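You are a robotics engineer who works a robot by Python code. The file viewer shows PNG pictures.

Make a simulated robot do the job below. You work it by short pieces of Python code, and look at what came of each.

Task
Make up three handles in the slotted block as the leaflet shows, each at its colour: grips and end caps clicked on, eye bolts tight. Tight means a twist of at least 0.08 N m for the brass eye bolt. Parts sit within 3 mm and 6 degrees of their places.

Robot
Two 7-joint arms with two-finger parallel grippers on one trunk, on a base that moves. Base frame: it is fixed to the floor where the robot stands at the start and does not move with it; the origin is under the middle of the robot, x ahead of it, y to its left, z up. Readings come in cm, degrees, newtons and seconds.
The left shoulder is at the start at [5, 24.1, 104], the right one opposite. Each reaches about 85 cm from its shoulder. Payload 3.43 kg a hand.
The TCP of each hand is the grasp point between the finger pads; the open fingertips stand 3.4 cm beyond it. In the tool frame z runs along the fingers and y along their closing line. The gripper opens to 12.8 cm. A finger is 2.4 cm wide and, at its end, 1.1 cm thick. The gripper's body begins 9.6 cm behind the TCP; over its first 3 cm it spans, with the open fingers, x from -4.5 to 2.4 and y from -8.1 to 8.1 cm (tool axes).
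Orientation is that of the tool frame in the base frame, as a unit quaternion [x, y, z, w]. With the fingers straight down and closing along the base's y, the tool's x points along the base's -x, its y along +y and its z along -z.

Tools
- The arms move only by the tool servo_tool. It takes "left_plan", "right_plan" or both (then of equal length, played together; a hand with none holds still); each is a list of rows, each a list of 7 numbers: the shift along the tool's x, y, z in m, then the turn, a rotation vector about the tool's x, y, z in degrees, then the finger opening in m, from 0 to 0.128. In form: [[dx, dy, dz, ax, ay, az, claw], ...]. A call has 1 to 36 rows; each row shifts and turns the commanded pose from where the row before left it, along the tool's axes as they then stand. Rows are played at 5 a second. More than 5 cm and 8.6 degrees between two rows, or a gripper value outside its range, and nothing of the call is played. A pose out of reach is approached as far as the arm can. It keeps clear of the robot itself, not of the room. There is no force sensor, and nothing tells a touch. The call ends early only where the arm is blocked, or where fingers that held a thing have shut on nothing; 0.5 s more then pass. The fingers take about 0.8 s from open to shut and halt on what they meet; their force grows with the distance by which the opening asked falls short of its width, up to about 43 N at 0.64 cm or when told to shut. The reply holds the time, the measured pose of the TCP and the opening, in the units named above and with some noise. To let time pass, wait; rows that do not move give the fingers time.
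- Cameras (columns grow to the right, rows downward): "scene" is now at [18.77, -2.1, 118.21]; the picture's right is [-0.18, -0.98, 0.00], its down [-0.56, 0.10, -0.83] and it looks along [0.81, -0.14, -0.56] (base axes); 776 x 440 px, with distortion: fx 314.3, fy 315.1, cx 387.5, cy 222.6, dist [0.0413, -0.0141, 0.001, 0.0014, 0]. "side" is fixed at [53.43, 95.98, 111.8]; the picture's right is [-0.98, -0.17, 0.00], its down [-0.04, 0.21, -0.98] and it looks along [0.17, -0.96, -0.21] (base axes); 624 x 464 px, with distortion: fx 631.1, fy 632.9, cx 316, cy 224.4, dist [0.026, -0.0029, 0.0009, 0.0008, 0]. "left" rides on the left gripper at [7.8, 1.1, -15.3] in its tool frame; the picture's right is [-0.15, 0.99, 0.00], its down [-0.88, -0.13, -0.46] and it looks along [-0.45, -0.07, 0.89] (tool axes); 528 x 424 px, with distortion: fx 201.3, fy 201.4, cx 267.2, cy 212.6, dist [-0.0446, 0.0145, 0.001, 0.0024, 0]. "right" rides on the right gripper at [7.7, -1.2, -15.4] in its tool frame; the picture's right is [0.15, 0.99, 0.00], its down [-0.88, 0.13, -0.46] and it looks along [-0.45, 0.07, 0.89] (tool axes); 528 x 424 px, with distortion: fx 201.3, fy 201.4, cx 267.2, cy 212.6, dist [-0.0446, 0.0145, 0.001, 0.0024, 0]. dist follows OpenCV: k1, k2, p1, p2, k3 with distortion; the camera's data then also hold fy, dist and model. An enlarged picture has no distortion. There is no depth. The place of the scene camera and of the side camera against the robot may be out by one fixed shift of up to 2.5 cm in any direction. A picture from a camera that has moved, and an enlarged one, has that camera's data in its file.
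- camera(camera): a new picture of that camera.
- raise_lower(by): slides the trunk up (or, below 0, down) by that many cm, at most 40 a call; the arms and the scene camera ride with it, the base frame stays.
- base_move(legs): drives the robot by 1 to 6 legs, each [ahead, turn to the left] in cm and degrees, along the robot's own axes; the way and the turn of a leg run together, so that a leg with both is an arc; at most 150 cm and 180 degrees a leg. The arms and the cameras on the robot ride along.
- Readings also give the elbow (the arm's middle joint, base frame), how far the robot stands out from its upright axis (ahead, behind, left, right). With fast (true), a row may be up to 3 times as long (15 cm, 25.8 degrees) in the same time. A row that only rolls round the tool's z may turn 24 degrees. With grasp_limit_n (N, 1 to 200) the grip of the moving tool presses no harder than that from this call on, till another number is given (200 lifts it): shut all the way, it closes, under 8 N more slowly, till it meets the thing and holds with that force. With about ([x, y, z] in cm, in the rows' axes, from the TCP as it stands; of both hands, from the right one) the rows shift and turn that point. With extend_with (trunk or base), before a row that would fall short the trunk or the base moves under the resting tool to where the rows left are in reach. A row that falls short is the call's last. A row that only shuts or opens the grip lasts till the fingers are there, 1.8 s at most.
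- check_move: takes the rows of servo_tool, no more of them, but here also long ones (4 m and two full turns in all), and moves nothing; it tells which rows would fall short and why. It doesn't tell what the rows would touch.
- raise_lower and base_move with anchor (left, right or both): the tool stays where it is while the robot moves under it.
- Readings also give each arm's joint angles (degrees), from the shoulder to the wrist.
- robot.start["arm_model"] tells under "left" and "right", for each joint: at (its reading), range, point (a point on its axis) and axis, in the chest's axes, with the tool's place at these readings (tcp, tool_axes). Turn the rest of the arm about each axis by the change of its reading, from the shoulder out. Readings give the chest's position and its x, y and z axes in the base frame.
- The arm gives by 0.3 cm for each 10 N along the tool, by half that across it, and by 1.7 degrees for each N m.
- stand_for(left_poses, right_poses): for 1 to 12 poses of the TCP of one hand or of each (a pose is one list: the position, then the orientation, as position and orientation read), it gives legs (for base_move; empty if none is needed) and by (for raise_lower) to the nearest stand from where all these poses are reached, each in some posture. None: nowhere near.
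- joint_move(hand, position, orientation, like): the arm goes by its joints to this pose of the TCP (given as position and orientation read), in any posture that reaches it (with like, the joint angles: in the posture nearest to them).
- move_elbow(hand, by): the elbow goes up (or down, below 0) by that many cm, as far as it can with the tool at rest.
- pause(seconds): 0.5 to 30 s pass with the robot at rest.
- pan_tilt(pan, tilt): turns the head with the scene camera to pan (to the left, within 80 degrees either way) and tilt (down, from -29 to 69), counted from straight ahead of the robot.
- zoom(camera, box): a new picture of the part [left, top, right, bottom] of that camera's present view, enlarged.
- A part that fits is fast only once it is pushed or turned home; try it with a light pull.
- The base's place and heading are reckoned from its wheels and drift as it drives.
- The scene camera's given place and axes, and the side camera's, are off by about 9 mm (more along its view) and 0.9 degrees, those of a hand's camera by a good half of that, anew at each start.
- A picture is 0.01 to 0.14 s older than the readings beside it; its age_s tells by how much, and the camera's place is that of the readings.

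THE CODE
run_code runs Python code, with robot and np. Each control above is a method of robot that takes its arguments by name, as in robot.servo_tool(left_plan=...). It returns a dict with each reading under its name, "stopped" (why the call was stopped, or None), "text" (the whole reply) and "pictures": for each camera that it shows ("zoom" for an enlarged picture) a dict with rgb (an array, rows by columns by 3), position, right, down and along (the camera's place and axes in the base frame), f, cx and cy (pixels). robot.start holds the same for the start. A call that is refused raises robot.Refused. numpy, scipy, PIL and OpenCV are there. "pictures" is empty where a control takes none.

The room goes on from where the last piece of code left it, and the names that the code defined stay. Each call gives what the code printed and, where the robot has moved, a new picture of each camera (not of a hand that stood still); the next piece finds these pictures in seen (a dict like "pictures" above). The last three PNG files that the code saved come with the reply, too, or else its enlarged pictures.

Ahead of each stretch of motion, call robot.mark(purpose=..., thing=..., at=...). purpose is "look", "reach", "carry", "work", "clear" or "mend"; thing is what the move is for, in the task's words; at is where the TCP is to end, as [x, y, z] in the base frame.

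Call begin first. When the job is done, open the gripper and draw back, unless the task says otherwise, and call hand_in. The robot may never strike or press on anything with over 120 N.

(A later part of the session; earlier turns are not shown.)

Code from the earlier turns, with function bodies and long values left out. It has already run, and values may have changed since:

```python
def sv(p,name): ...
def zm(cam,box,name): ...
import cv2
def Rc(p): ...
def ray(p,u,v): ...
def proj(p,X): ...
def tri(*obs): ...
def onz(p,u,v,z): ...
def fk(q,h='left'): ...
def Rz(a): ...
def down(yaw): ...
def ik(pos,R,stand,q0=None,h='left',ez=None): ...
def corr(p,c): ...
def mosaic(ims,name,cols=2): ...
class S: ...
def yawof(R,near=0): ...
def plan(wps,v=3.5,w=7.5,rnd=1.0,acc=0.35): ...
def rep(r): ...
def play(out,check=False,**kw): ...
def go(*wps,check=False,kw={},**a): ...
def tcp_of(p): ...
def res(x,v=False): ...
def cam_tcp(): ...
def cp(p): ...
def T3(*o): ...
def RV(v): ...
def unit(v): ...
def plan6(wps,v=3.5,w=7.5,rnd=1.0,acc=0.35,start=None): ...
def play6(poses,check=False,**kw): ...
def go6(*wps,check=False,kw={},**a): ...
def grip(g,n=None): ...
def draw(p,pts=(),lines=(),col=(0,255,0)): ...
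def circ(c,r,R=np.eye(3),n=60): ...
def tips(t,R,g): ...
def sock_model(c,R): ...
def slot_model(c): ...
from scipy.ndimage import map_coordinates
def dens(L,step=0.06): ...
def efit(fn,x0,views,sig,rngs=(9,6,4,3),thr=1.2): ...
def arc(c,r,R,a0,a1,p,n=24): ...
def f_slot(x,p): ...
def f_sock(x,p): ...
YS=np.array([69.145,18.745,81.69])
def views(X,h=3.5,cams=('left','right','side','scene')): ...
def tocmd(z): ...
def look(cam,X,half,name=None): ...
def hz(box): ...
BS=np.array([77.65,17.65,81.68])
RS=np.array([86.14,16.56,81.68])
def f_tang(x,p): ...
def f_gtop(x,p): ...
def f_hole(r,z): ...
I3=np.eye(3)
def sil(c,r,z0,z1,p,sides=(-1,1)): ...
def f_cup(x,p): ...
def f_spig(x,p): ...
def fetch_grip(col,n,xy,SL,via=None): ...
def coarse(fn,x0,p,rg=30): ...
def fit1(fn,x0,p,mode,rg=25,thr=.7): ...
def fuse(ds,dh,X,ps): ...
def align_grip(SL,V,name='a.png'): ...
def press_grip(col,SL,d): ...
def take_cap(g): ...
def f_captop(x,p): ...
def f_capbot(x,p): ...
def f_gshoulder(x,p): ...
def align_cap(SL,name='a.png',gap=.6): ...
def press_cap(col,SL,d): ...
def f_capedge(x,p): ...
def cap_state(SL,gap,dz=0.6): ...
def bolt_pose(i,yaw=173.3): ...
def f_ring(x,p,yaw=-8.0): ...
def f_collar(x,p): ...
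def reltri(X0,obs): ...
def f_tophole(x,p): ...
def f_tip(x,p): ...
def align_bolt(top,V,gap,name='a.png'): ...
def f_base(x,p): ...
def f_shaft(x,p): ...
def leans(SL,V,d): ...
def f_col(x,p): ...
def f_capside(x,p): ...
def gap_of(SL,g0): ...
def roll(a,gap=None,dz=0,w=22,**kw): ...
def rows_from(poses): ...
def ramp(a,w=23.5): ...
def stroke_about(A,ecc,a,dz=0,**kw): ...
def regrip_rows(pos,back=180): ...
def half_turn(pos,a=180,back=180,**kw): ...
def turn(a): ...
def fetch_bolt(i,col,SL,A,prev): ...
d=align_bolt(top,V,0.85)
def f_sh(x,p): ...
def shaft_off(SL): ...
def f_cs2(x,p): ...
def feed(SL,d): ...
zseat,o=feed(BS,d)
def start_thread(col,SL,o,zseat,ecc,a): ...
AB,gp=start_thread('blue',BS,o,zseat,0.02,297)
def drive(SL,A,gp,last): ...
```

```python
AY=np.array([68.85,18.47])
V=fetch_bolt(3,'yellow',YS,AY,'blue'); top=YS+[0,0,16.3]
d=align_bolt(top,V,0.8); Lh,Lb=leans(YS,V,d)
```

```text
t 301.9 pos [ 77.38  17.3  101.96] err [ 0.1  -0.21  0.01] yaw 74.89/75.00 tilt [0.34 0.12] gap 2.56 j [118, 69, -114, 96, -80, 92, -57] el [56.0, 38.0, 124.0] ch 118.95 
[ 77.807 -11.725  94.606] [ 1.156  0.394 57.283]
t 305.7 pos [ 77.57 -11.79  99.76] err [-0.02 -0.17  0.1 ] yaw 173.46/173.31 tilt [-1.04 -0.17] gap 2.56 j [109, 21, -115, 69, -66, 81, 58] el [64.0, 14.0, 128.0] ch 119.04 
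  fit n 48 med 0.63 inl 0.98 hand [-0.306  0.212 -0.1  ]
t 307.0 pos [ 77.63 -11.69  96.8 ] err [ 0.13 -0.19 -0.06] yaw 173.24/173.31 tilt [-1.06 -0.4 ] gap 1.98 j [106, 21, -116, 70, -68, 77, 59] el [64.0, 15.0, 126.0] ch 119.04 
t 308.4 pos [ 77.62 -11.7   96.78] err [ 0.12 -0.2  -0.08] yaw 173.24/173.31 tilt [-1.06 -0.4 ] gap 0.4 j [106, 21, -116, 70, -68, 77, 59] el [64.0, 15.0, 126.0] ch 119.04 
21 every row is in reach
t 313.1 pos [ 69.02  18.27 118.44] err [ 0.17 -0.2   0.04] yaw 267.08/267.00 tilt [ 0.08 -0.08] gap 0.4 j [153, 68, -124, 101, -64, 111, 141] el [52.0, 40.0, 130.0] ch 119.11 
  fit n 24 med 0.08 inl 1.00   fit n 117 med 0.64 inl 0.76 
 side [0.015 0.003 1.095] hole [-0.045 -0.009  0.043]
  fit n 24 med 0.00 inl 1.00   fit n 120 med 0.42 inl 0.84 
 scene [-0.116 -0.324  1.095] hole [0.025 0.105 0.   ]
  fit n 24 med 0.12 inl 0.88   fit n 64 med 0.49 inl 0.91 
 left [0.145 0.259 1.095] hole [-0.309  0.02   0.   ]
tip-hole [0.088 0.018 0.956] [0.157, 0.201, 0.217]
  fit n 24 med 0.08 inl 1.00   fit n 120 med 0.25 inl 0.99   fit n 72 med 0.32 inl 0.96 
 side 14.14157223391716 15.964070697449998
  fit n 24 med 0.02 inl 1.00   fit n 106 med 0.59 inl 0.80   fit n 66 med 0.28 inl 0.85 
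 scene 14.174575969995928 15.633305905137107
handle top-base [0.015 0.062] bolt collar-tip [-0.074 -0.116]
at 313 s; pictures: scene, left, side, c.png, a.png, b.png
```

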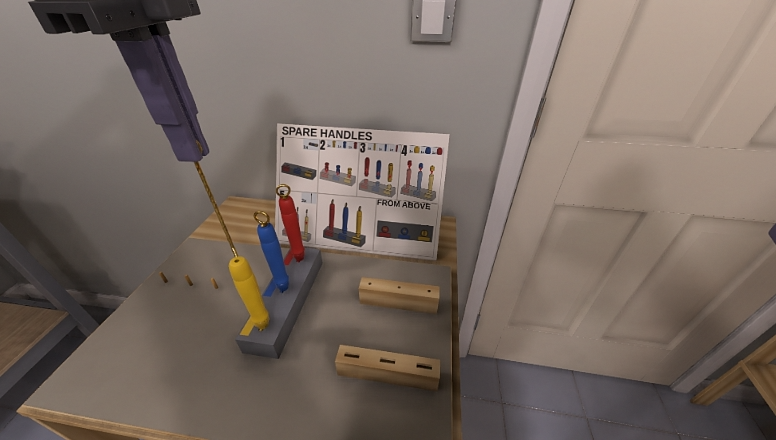

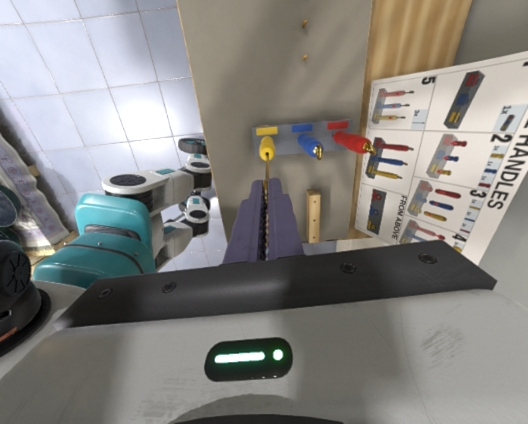

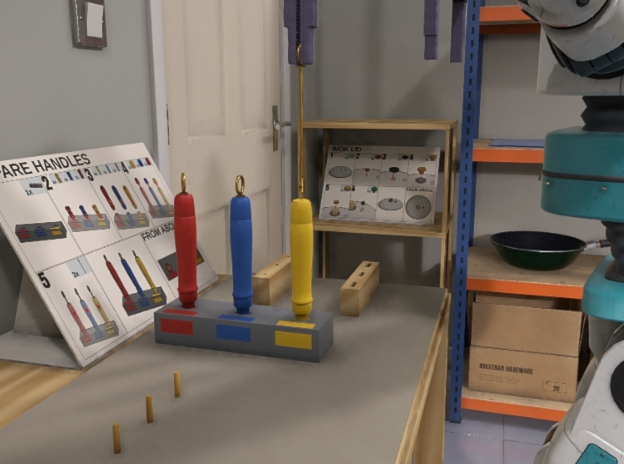

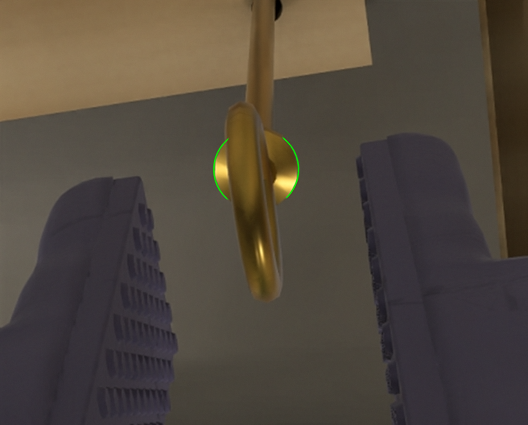

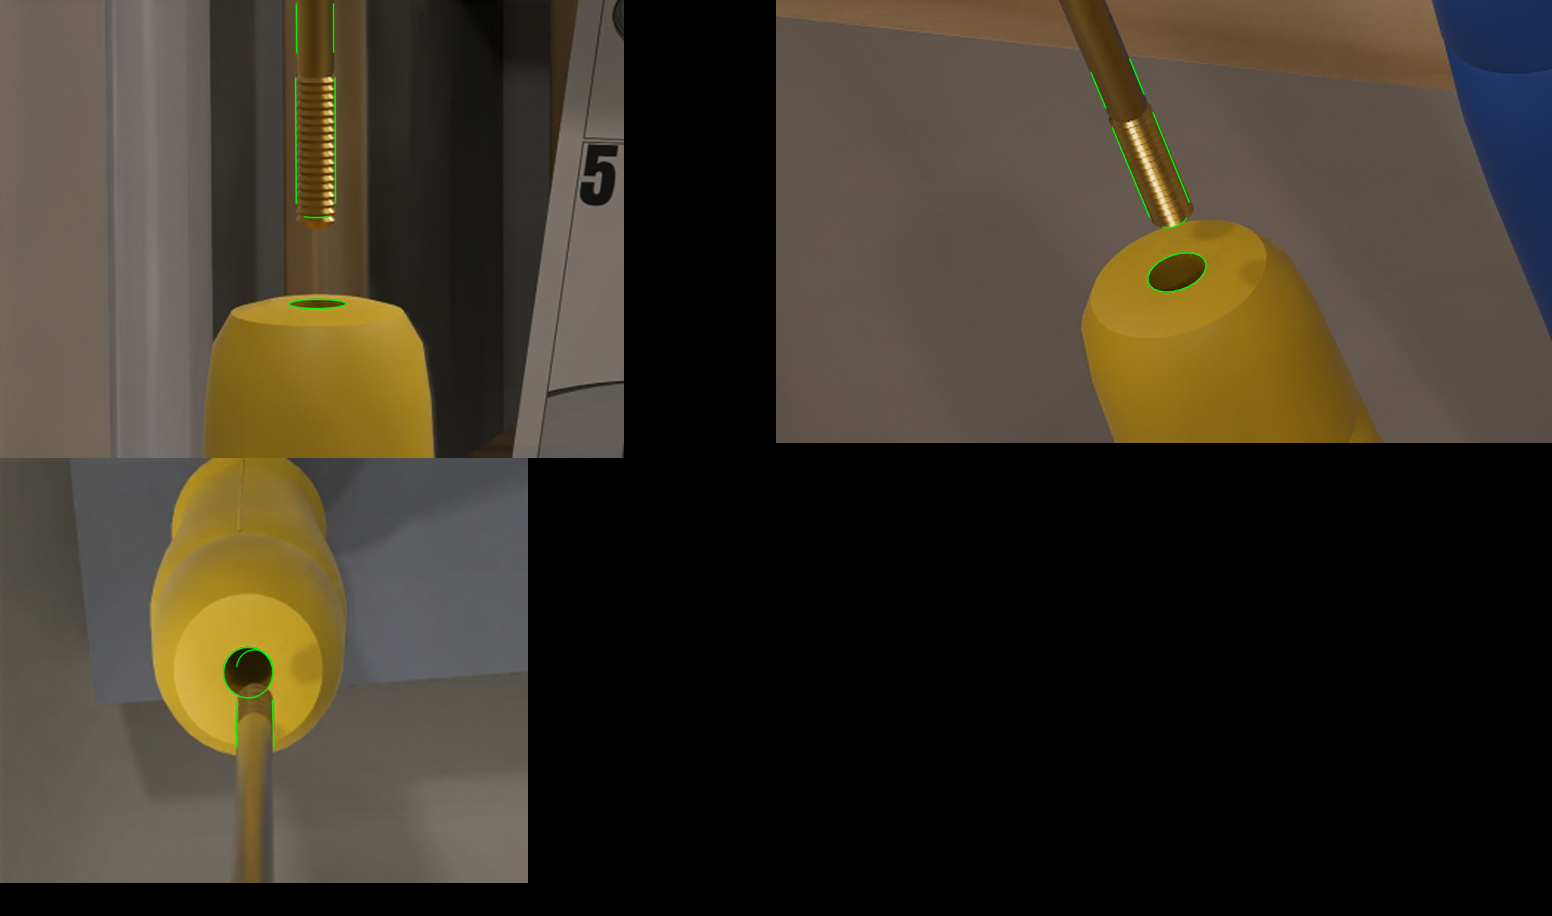

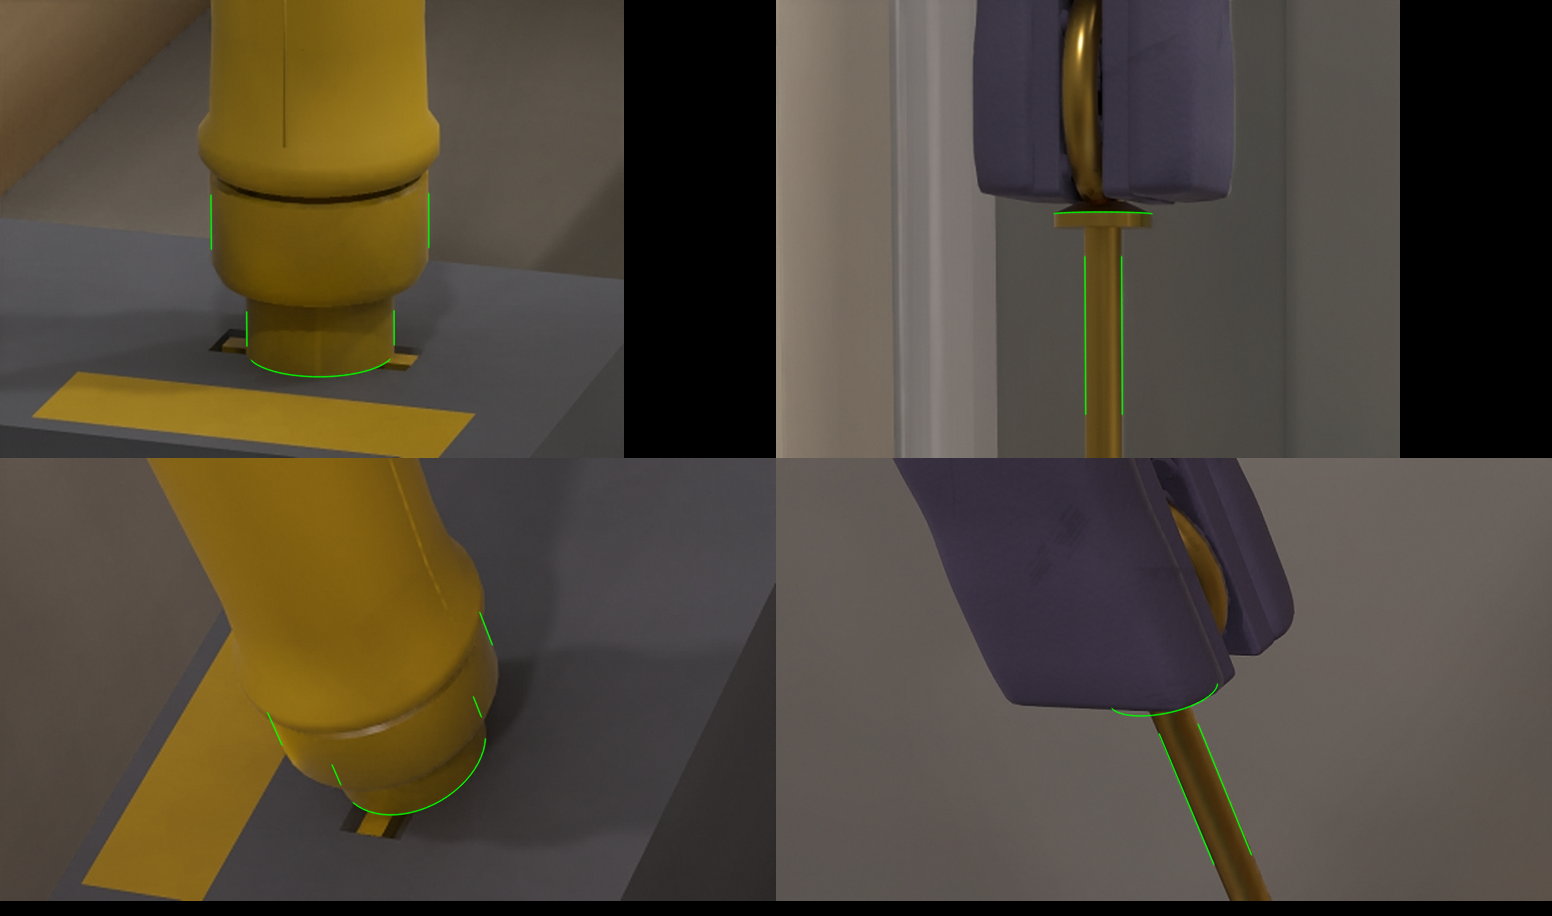

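```python
d,e=reltri(top,[(V[2],(317.5,304),(316,227)),(V[1],(401,272.5),(395.5,219.5)),(V[0],(248,214),(255,242))]); print(d,e)
Lh,Lb=leans(YS,V,d)
assert max(e)<0.04
go6((S.pos-d+[0,0,0.3],S.R,0),v=0.3,kw={'grasp_limit_n':12})
V=views(top+[0,0,1],2.8,('left','scene','side'))
d=align_bolt(top,V,0.3)
mosaic([V[2],V[1],V[0]],'b.png')
```

```text
[ 0.045 -0.201  0.924] [0.008, 0.016, 0.015]
  fit n 24 med 0.08 inl 1.00   fit n 120 med 0.24 inl 0.98   fit n 72 med 0.28 inl 0.97 
 side 14.1415230734968 16.00614222545275
  fit n 24 med 0.02 inl 1.00   fit n 108 med 0.51 inl 0.77   fit n 66 med 0.30 inl 0.88 
 scene 14.174107289077 15.736252652097221
handle top-base [0.014 0.065] bolt collar-tip [-0.034  0.097]
t 314.4 pos [ 68.8   18.46 117.87] err [-0.   -0.21  0.09] yaw 267.08/267.00 tilt [ 0.08 -0.08] gap 0.4 j [153, 69, -124, 102, -64, 111, 142] el [51.0, 40.0, 130.0] ch 119.11 
  fit n 24 med 0.06 inl 1.00   fit n 118 med 0.70 inl 0.86 
 side [-0.375 -0.072  0.124] hole [-0.045 -0.009  0.043]
  fit n 24 med 0.19 inl 0.92   fit n 120 med 0.55 inl 0.83 
 scene [0.174 0.152 0.124] hole [0.025 0.113 0.   ]
  fit n 22 med 0.21 inl 0.86   fit n 68 med 0.37 inl 0.75 
 left [0.017 0.15  0.124] hole [-0.313 -0.009  0.   ]
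tip-hole [-0.125  0.075  0.211] [0.282, 0.164, 0.168]
at 314 s; pictures: scene, left, side, a.png, b.png
```

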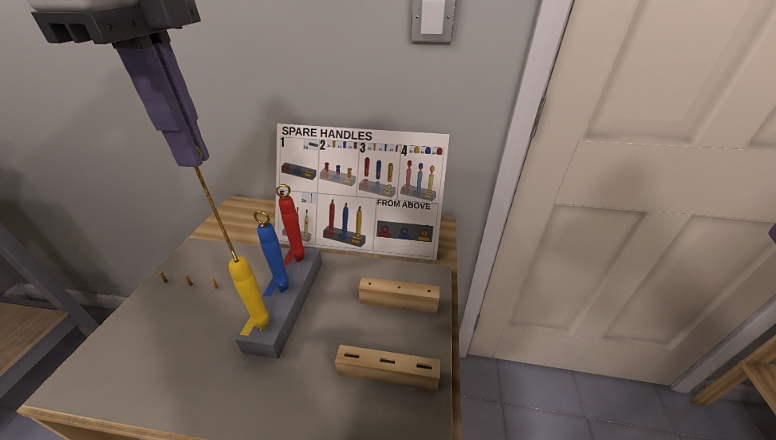

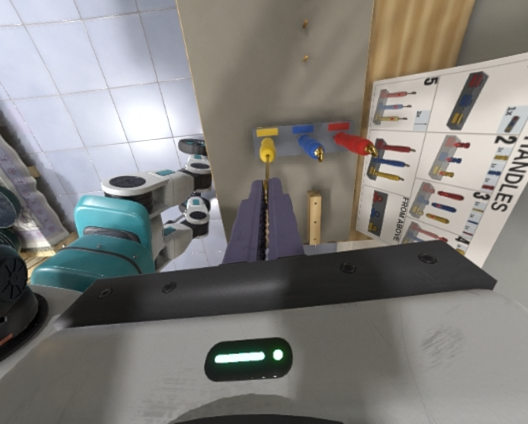

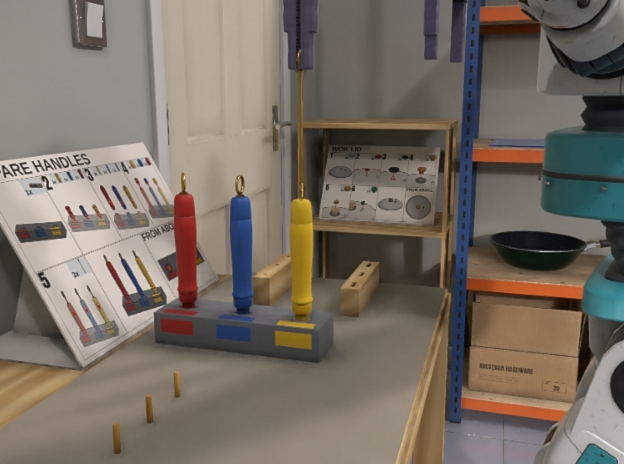

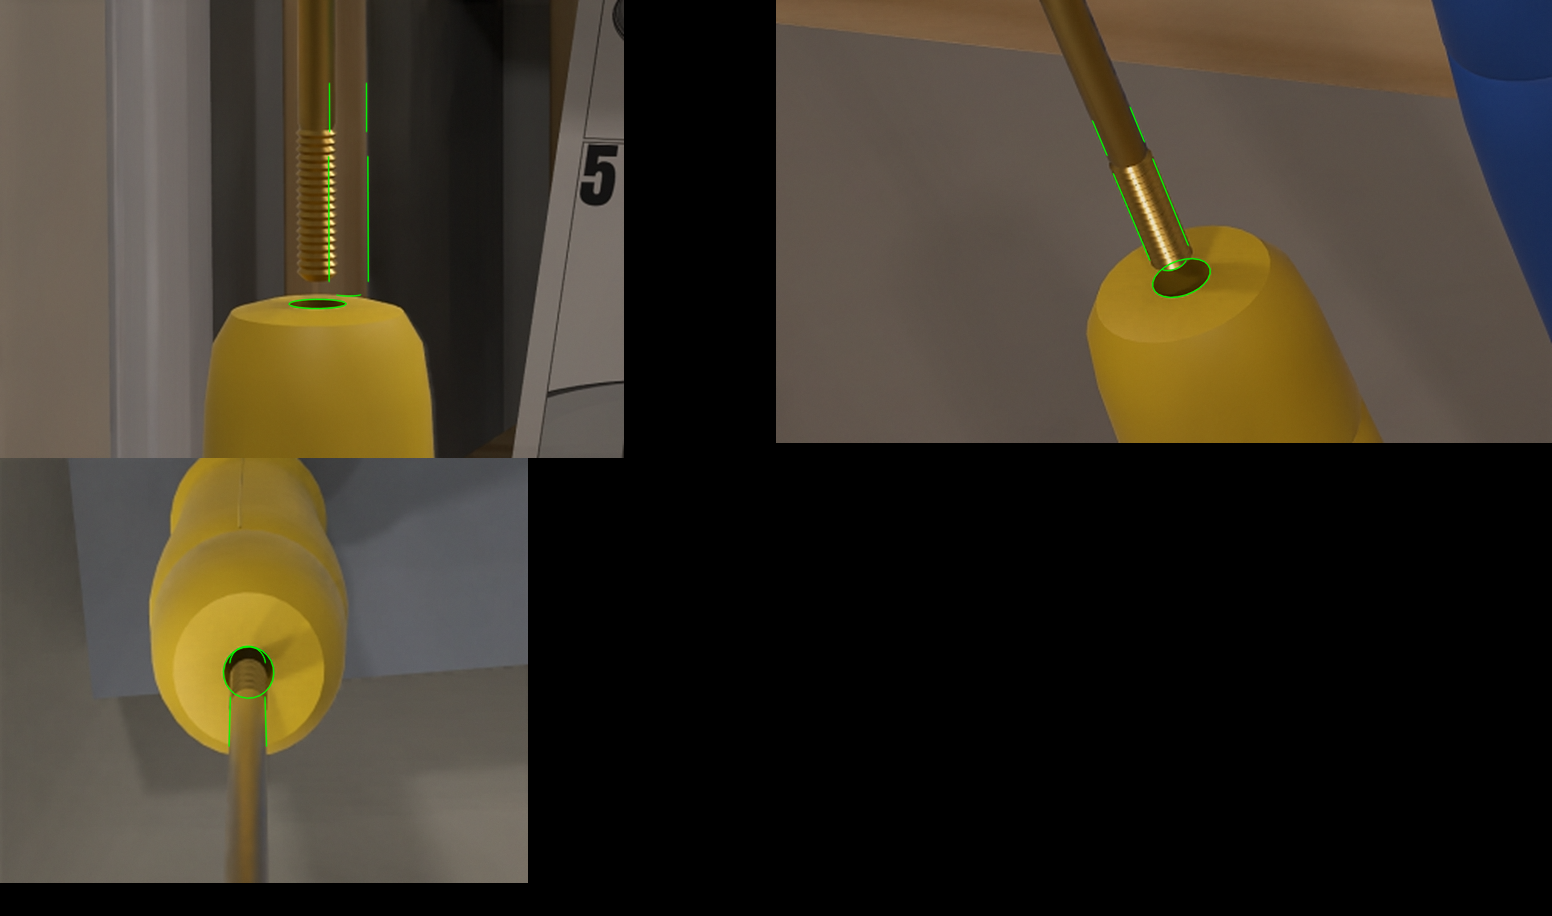

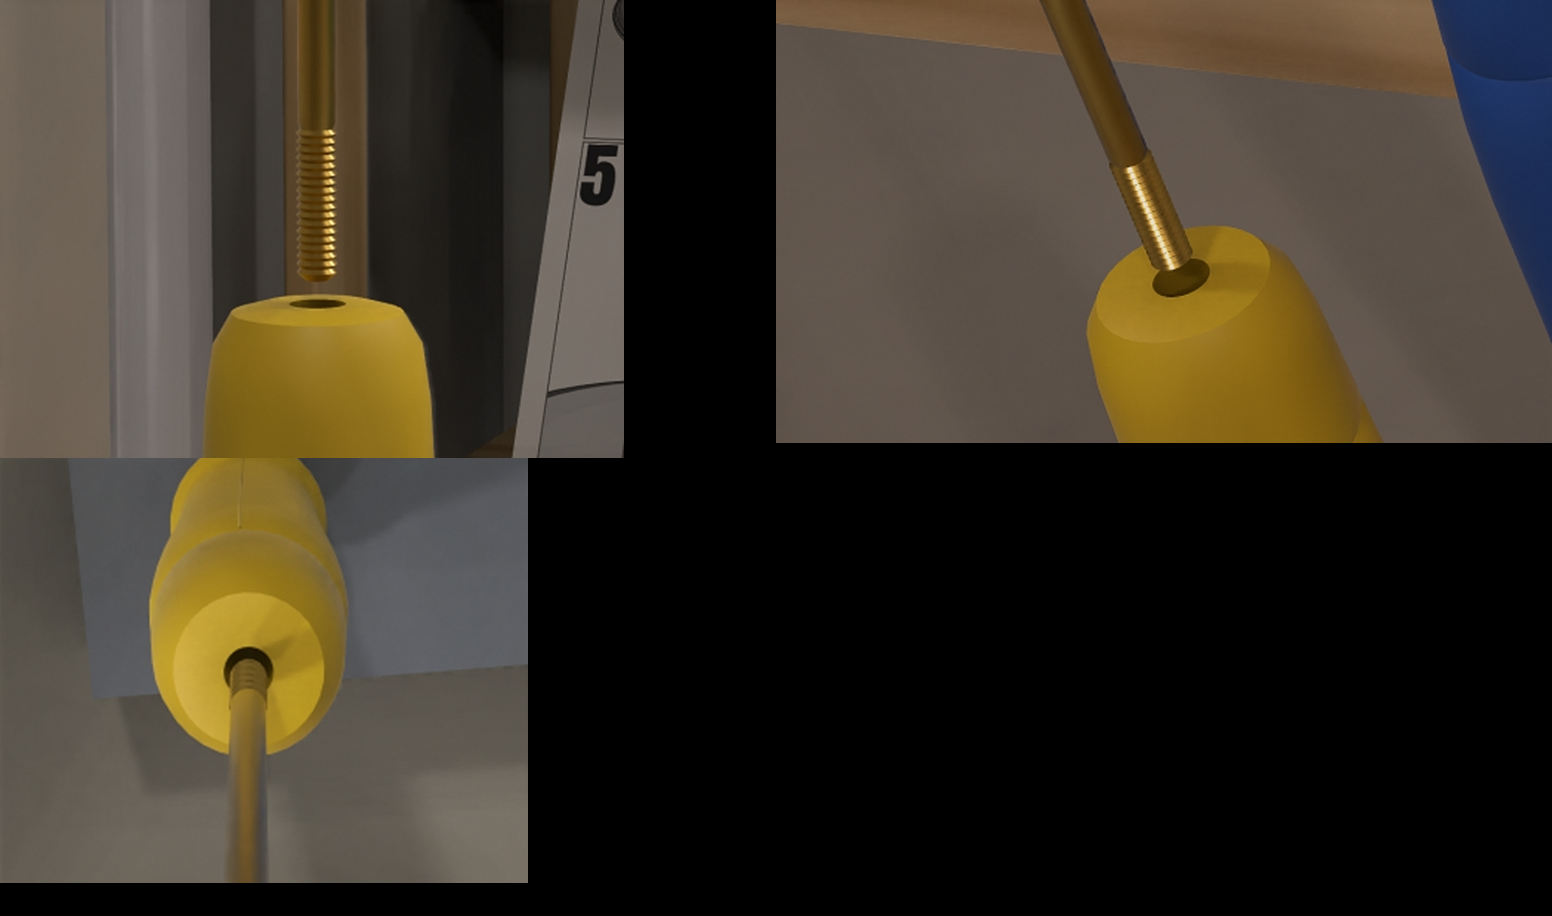

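```python
d,e=reltri(top,[(V[2],(317.5,304),(316.5,280)),(V[1],(405.5,278),(396,262)),(V[0],(248.5,214),(248,218))]); print(d,e)
assert np.linalg.norm(d[:2])<0.08
p=S.pos-[d[0],d[1],0]; zseat=p[2]-d[2]-15.85; print('zseat',zseat)
go6((p+[0,0,-0.4*d[2]],S.R,0,0.3),(p+[0,0,-d[2]-0.7],S.R,0),v=0.5,rnd=0.03)
c1=look('side',top+[0,0,15.2],2.8); c=fit1(f_shaft,top+[0,0,15.3],c1,'v',rg=25); print(c-top)
mosaic([c1,look('side',top+[0,0,1],2.8)],'a.png')
assert S.m[2]-S.pos[2]<0.4 and c[2]-top[2]<15.62
go6((np.r_[p[:2]+[0.01,0.04],zseat+1.25],S.R,0),v=1.8)
o,ims=shaft_off(YS); mosaic(ims,'b.png')
```

```text
[-0.004  0.02   0.303] [0.011, 0.012, 0.012]
zseat 101.62311911625935
t 315.7 pos [ 68.91  18.39 116.98] err [ 0.1  -0.26  0.21] yaw 267.00/267.00 tilt [ 0.16 -0.  ] gap 0.4 j [152, 70, -124, 104, -65, 110, 142] el [51.0, 40.0, 130.0] ch 119.11 
  fit n 72 med 0.48 inl 0.97 [-0.017 -0.003 15.405]
t 318.2 pos [ 69.07  18.59 103.04] err [ 0.25 -0.1   0.17] yaw 267.00/267.00 tilt [ 0.16 -0.  ] gap 0.4 j [135, 80, -125, 116, -79, 96, 144] el [51.0, 42.0, 123.0] ch 119.0 
  fit n 119 med 0.43 inl 0.92   fit n 47 med 0.22 inl 0.81 
shaft-hole [0.053 0.094]
at 318 s; pictures: scene, left, side, a.png, b.png
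```

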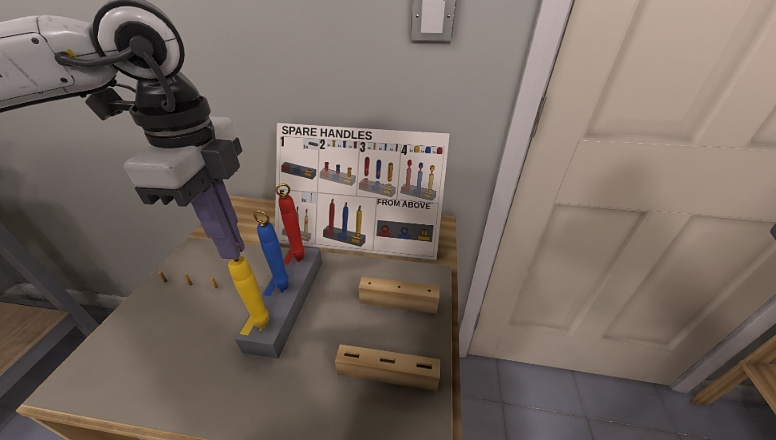

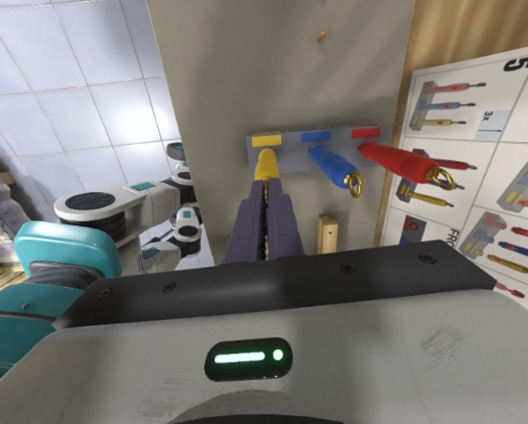

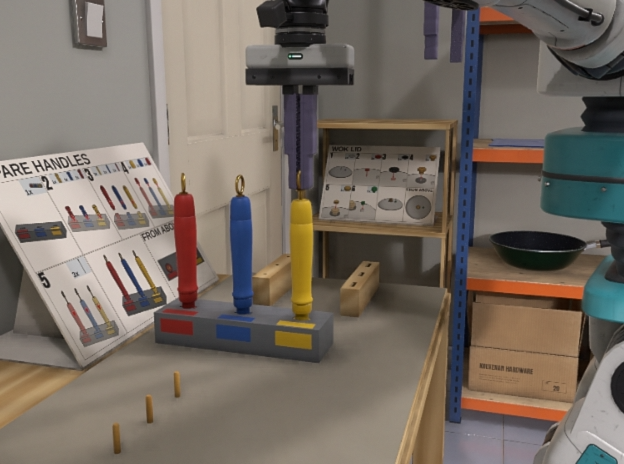

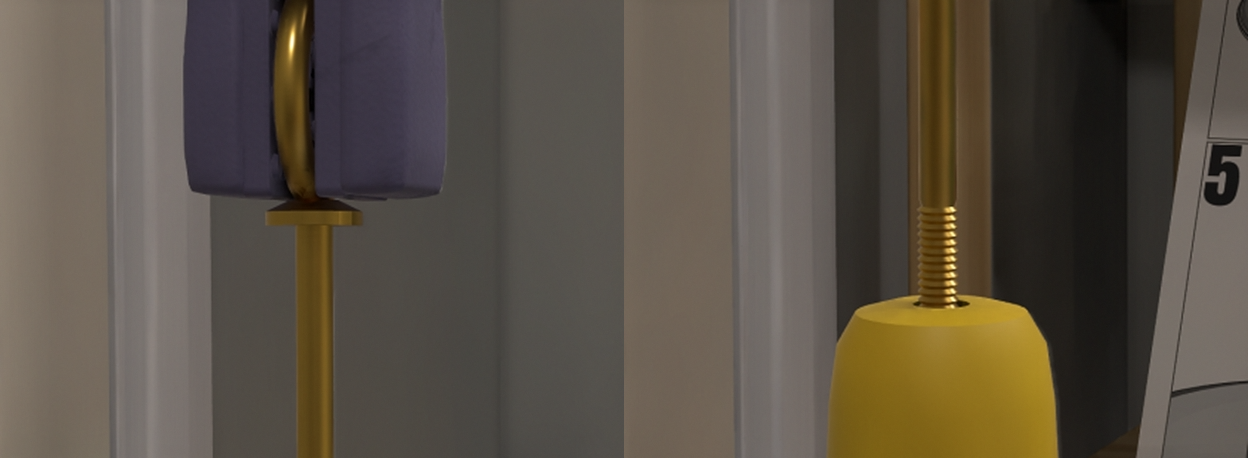

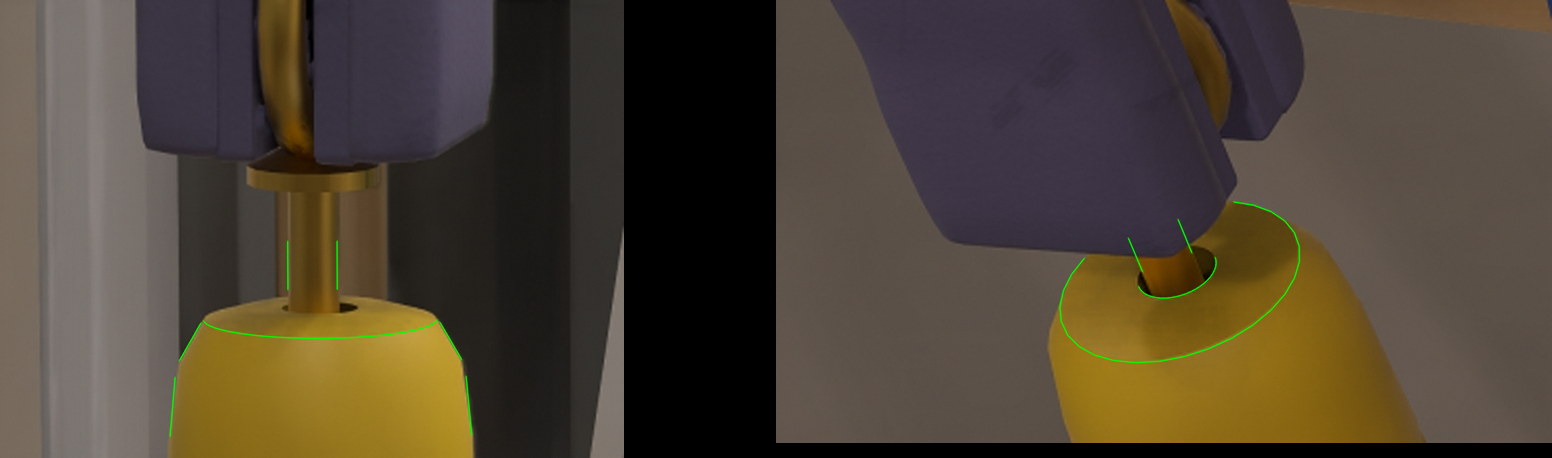

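```python
h=hz([237,160,297,208]); sv(h,'a.png')
```

```text
at 318 s; pictures: a.png
```

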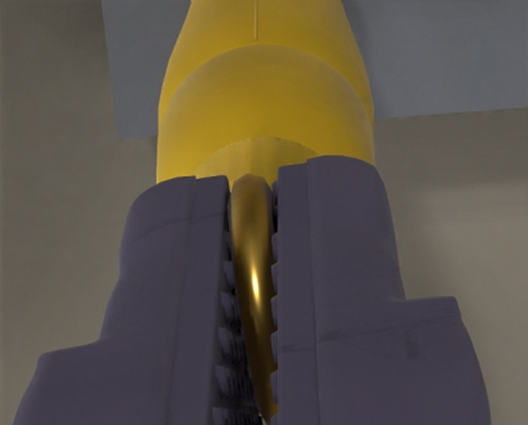

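```python
AY,gp=start_thread('yellow',YS,o,zseat,0.11,307)
```

```text
t 319.5 pos [ 68.94  18.43 102.3 ] err [ 0.17 -0.18  0.48] yaw 267.00/267.00 tilt [0.25 0.24] gap 0.4 j [134, 80, -125, 117, -80, 95, 144] el [51.0, 42.0, 123.0] ch 119.01 
  fit n 119 med 0.44 inl 0.87   fit n 95 med 0.22 inl 0.97 
  gap 0.413 side off -0.01 cap [-0.11 -0.02  0.04]
t 323.0 pos [ 69.02  18.29 102.25] err [ 0.16 -0.36  0.43] yaw -39.77/-40.00 tilt [0.08 0.22] gap 0.4 j [127, 81, -117, 116, -81, 96, -163] el [51.0, 42.0, 123.0] ch 118.98 
  fit n 119 med 0.40 inl 0.92   fit n 96 med 0.43 inl 0.96 
  gap 0.329 side off -0.01 cap [-0.1  -0.02  0.05]
at 323 s; pictures: scene, left, side, a.png
```

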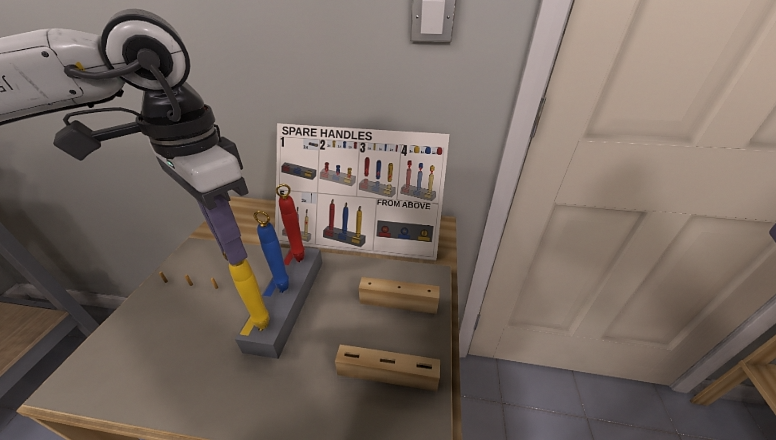

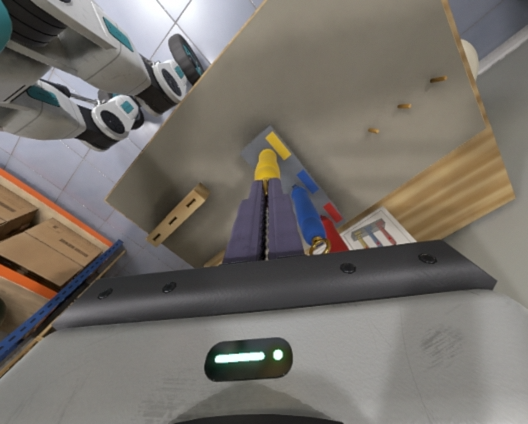

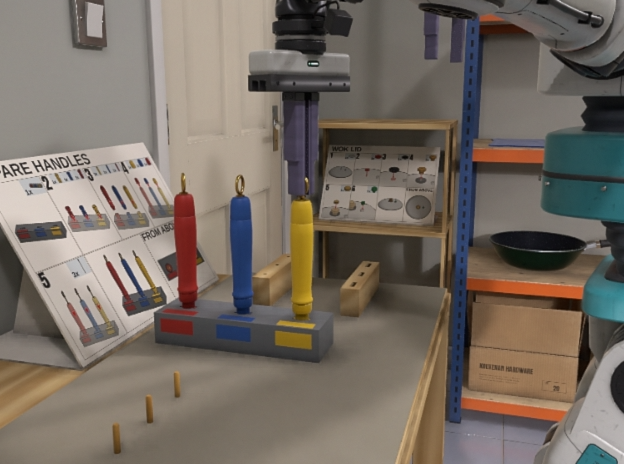

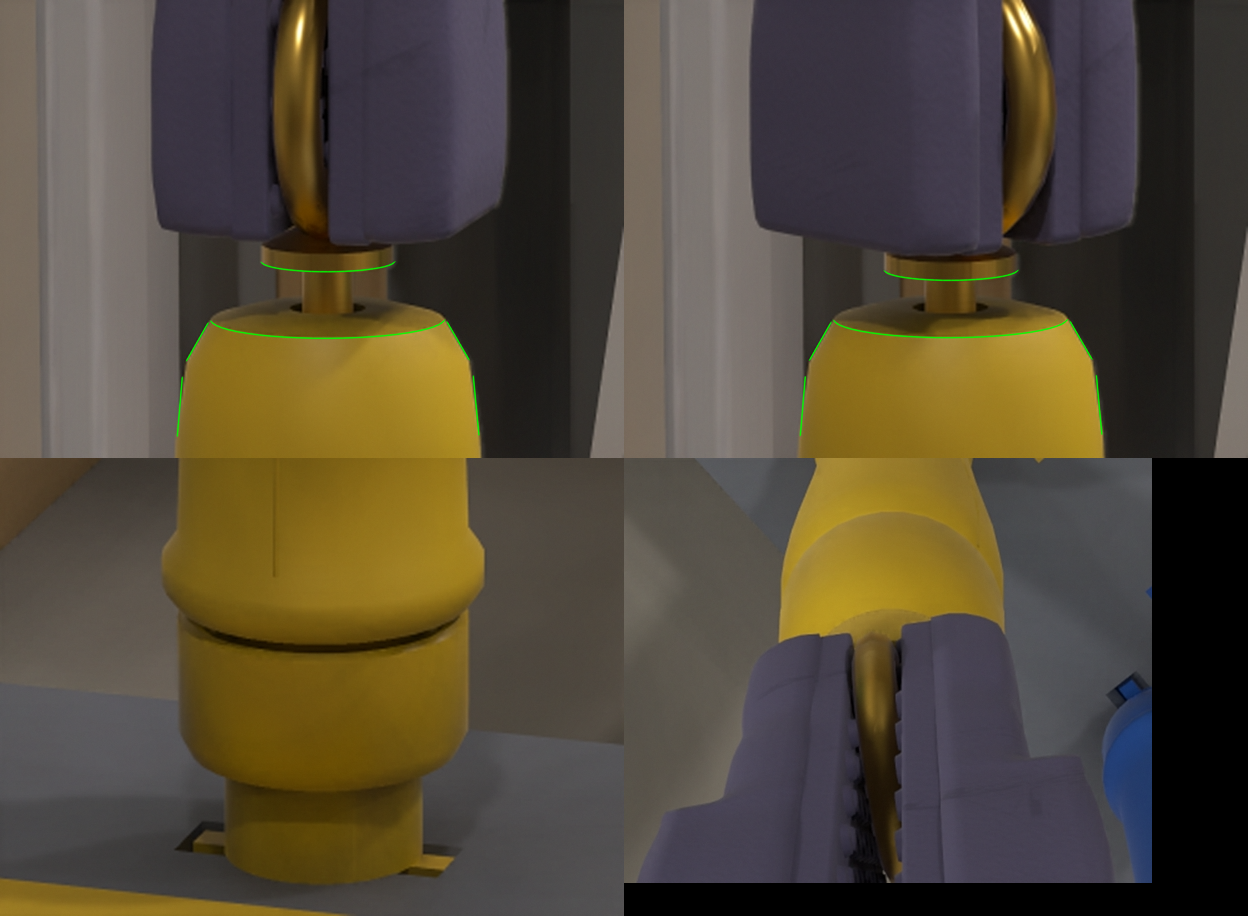

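```python
pos=np.r_[AY+[0.04,0],102.2]
for k in range(6):
    half_turn(pos); pos=pos-[0,0,0.045]
    gn,im,_=gap_of(YS,gp-.05); adv=gp-gn; gp=gn
    if not(0.032<adv<0.068 and S.mgap<0.48): mosaic([im],'a.png'); raise RuntimeError('advance %.3f in stroke %d'%(adv,k))
h0=hz([237,160,297,208])
half_turn(pos,a=65)
gp,im,_=gap_of(YS,0.015)
mosaic([im,look('side',YS+[0,0,1.5],2.1),h0,hz([237,160,297,208])],'a.png')
```

```text
t 329.6 pos [ 68.81  18.38 102.34] err [-0.01 -0.34  0.14] yaw -40.24/-40.00 tilt [ 0.11 -0.04] gap 0.39 j [130, 81, -119, 116, -80, 96, -163] el [51.0, 42.0, 122.0] ch 118.99 
  fit n 120 med 0.48 inl 0.93   fit n 96 med 0.35 inl 0.97 
  gap 0.281 side off -0.01 cap [-0.09 -0.02  0.1 ]
t 336.2 pos [ 68.91  18.46 102.22] err [ 0.09 -0.26  0.06] yaw -40.35/-40.00 tilt [-0.04 -0.11] gap 0.39 j [127, 81, -117, 116, -81, 96, -164] el [51.0, 42.0, 122.0] ch 119.01 
  fit n 120 med 0.48 inl 0.92   fit n 96 med 0.38 inl 0.95 
  gap 0.231 side off -0.00 cap [-0.04 -0.01  0.05]
t 342.8 pos [ 68.94  18.47 102.21] err [ 0.12 -0.25  0.1 ] yaw -40.13/-40.00 tilt [-0.08 -0.22] gap 0.39 j [128, 81, -118, 116, -81, 96, -163] el [51.0, 42.0, 122.0] ch 118.95 
  fit n 120 med 0.48 inl 0.94   fit n 71 med 0.18 inl 0.96 
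  gap 0.181 side off 0.01 cap [-0.03 -0.01  0.08]
t 349.4 pos [ 68.85  18.51 102.15] err [ 0.03 -0.21  0.09] yaw -40.13/-40.00 tilt [ 0.03 -0.25] gap 0.4 j [128, 81, -118, 116, -81, 96, -163] el [51.0, 42.0, 122.0] ch 119.03 
  fit n 120 med 0.48 inl 0.94   fit n 95 med 0.45 inl 0.76 
  gap 0.130 side off -0.00 cap [-0.06 -0.01  0.04]
t 356.0 pos [ 68.88  18.5  102.1 ] err [ 0.06 -0.22  0.08] yaw -39.99/-40.00 tilt [ 0.22 -0.08] gap 0.39 j [126, 81, -116, 116, -81, 96, -163] el [51.0, 42.0, 122.0] ch 119.04 
  fit n 120 med 0.47 inl 0.96   fit n 95 med 0.16 inl 0.97 
  gap 0.080 side off 0.00 cap [-0.04 -0.01  0.04]
t 362.8 pos [ 68.78  18.58 102.12] err [-0.04 -0.14  0.15] yaw -39.99/-40.00 tilt [ 0.18 -0.19] gap 0.39 j [129, 81, -119, 116, -81, 96, -163] el [51.0, 42.0, 122.0] ch 119.01 
  fit n 120 med 0.53 inl 0.97   fit n 96 med 0.20 inl 0.98 
  gap 0.029 side off 0.00 cap [-0.06 -0.01  0.04]
t 369.2 pos [ 68.75  18.62 102.08] err [-0.07 -0.1   0.15] yaw 75.78/75.00 tilt [ 0.23 -0.11] gap 0.59 j [129, 81, -120, 117, -81, 96, -47] el [51.0, 42.0, 122.0] ch 118.89 
  fit n 120 med 0.48 inl 0.93   fit n 96 med 0.30 inl 0.98 
  gap 0.014 side off -0.00 cap [-0.08 -0.02  0.05]
at 369 s; pictures: scene, left, side, a.png
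```

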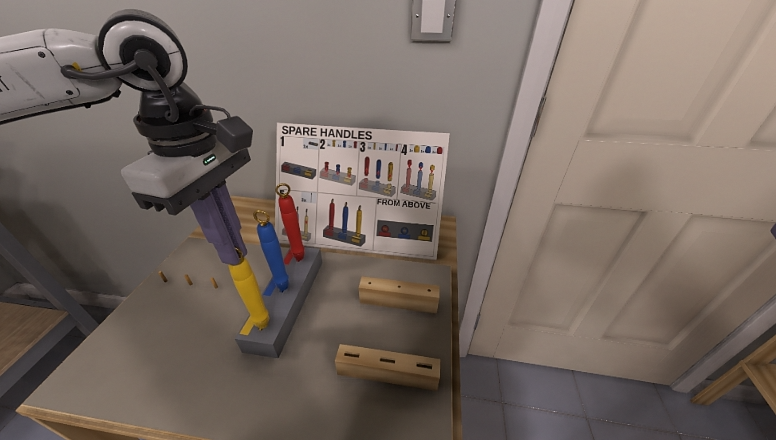

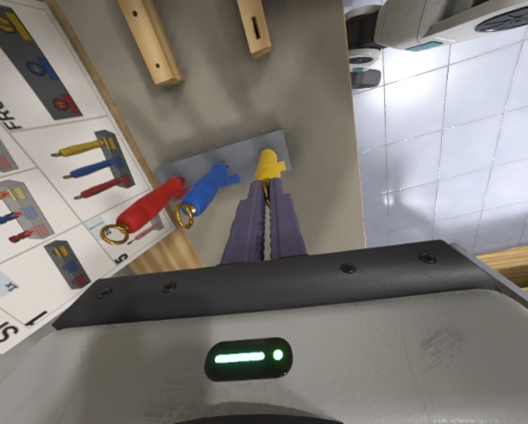

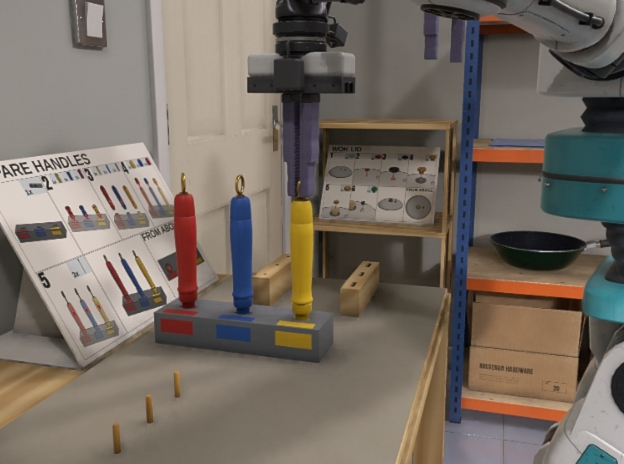

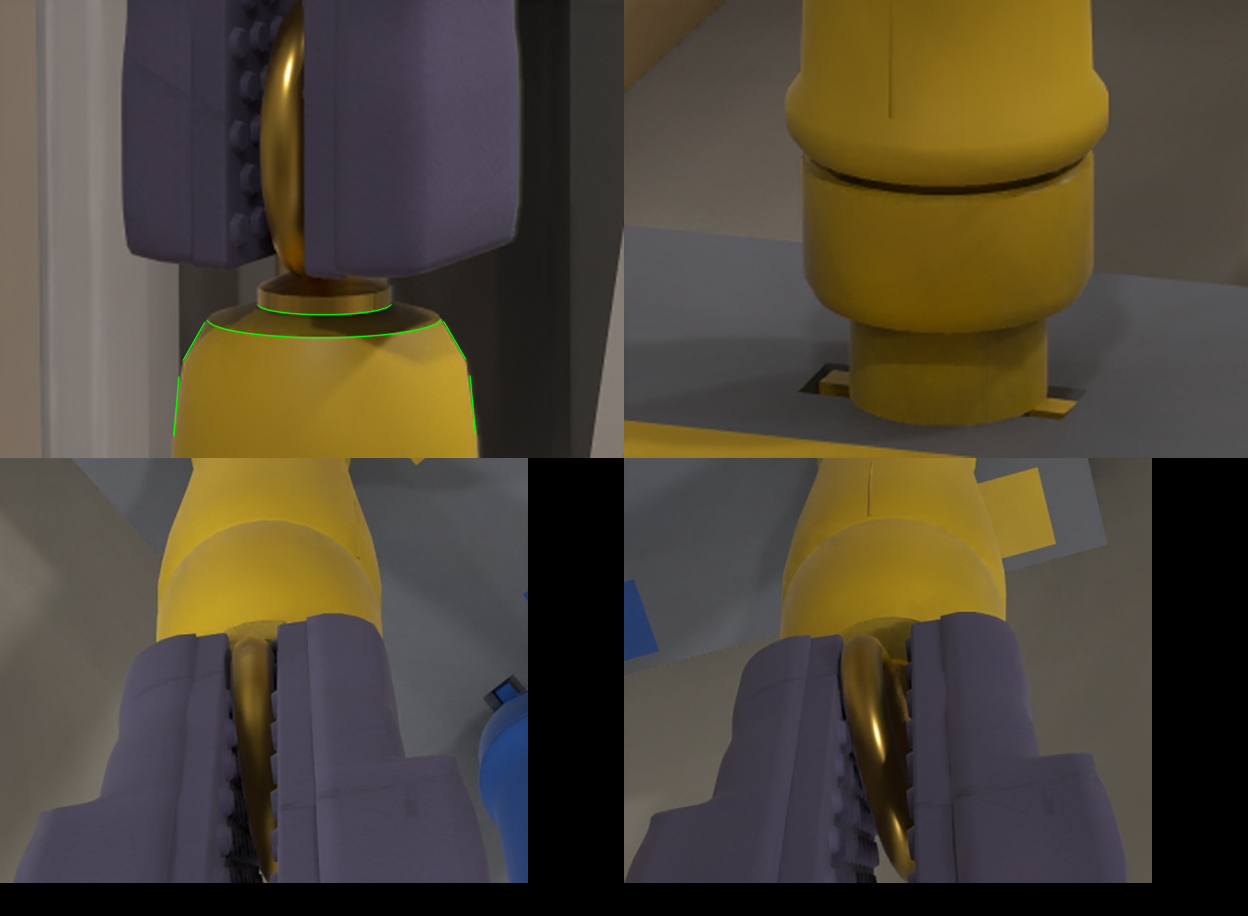

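```python
robot.mark(purpose='clear',thing='eye bolt of the yellow handle',at=[62,20,113])
grip(3.6)
wp=[(S.pos+[0,0,5],S.R,4.5),([62,20,113],S.R,12.8)]
go6(*wp,v=2.5,rnd=0.8,check=True)
go6(*wp,v=2.5,rnd=0.8)
ims=[]
for n,SL in(('red',RS),('blue',BS),('yellow',YS)):
    p=look('side',SL+[0,0,1.5],2.8); b=fit1(f_base,SL+[0,0,2.25],p,'v',rg=20); g_,im,pp=gap_of(SL,.025); print(n,'socket rim - place',(b-SL-[0,0,2.25]).round(2))
mosaic([look('side',BS+[0,0,16.5],8),look('side',BS+[0,1,1],9),look('left',BS+[0,0,10],14),look('scene',BS+[0,0,9],14)],'a.png')
```

```text
t 369.8 pos [ 68.75  18.61 102.09] err [-0.07 -0.11  0.16] yaw 74.89/75.00 tilt [0.18 0.14] gap 3.59 j [129, 81, -120, 117, -81, 96, -48] el [51.0, 42.0, 122.0] ch 118.89 
9 every row is in reach
t 372.1 pos [ 62.08  19.78 113.17] err [ 0.08 -0.22  0.17] yaw 75.05/75.00 tilt [-0.07  0.09] gap 12.79 j [145, 83, -110, 121, -65, 115, -40] el [49.0, 43.0, 123.0] ch 118.92 
  fit n 118 med 0.24 inl 0.94   fit n 120 med 0.50 inl 0.66   fit n 96 med 0.47 inl 0.82 
  gap 0.028 side off 0.00 cap [-0.04 -0.02  0.01]
red socket rim - place [-0.05 -0.02 -0.08]
  fit n 120 med 0.27 inl 0.97   fit n 118 med 0.30 inl 0.68   fit n 96 med 0.41 inl 0.73 
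  gap 0.029 side off 0.01 cap [0.02 0.01 0.03]
blue socket rim - place [-0.   -0.   -0.05]
  fit n 120 med 0.29 inl 0.95   fit n 120 med 0.50 inl 0.96   fit n 77 med 0.50 inl 0.88 
  gap -0.023 side off 0.00 cap [-0.06 -0.01  0.04]
yellow socket rim - place [-0.08 -0.02 -0.04]
at 372 s; pictures: scene, left, side, a.png
```

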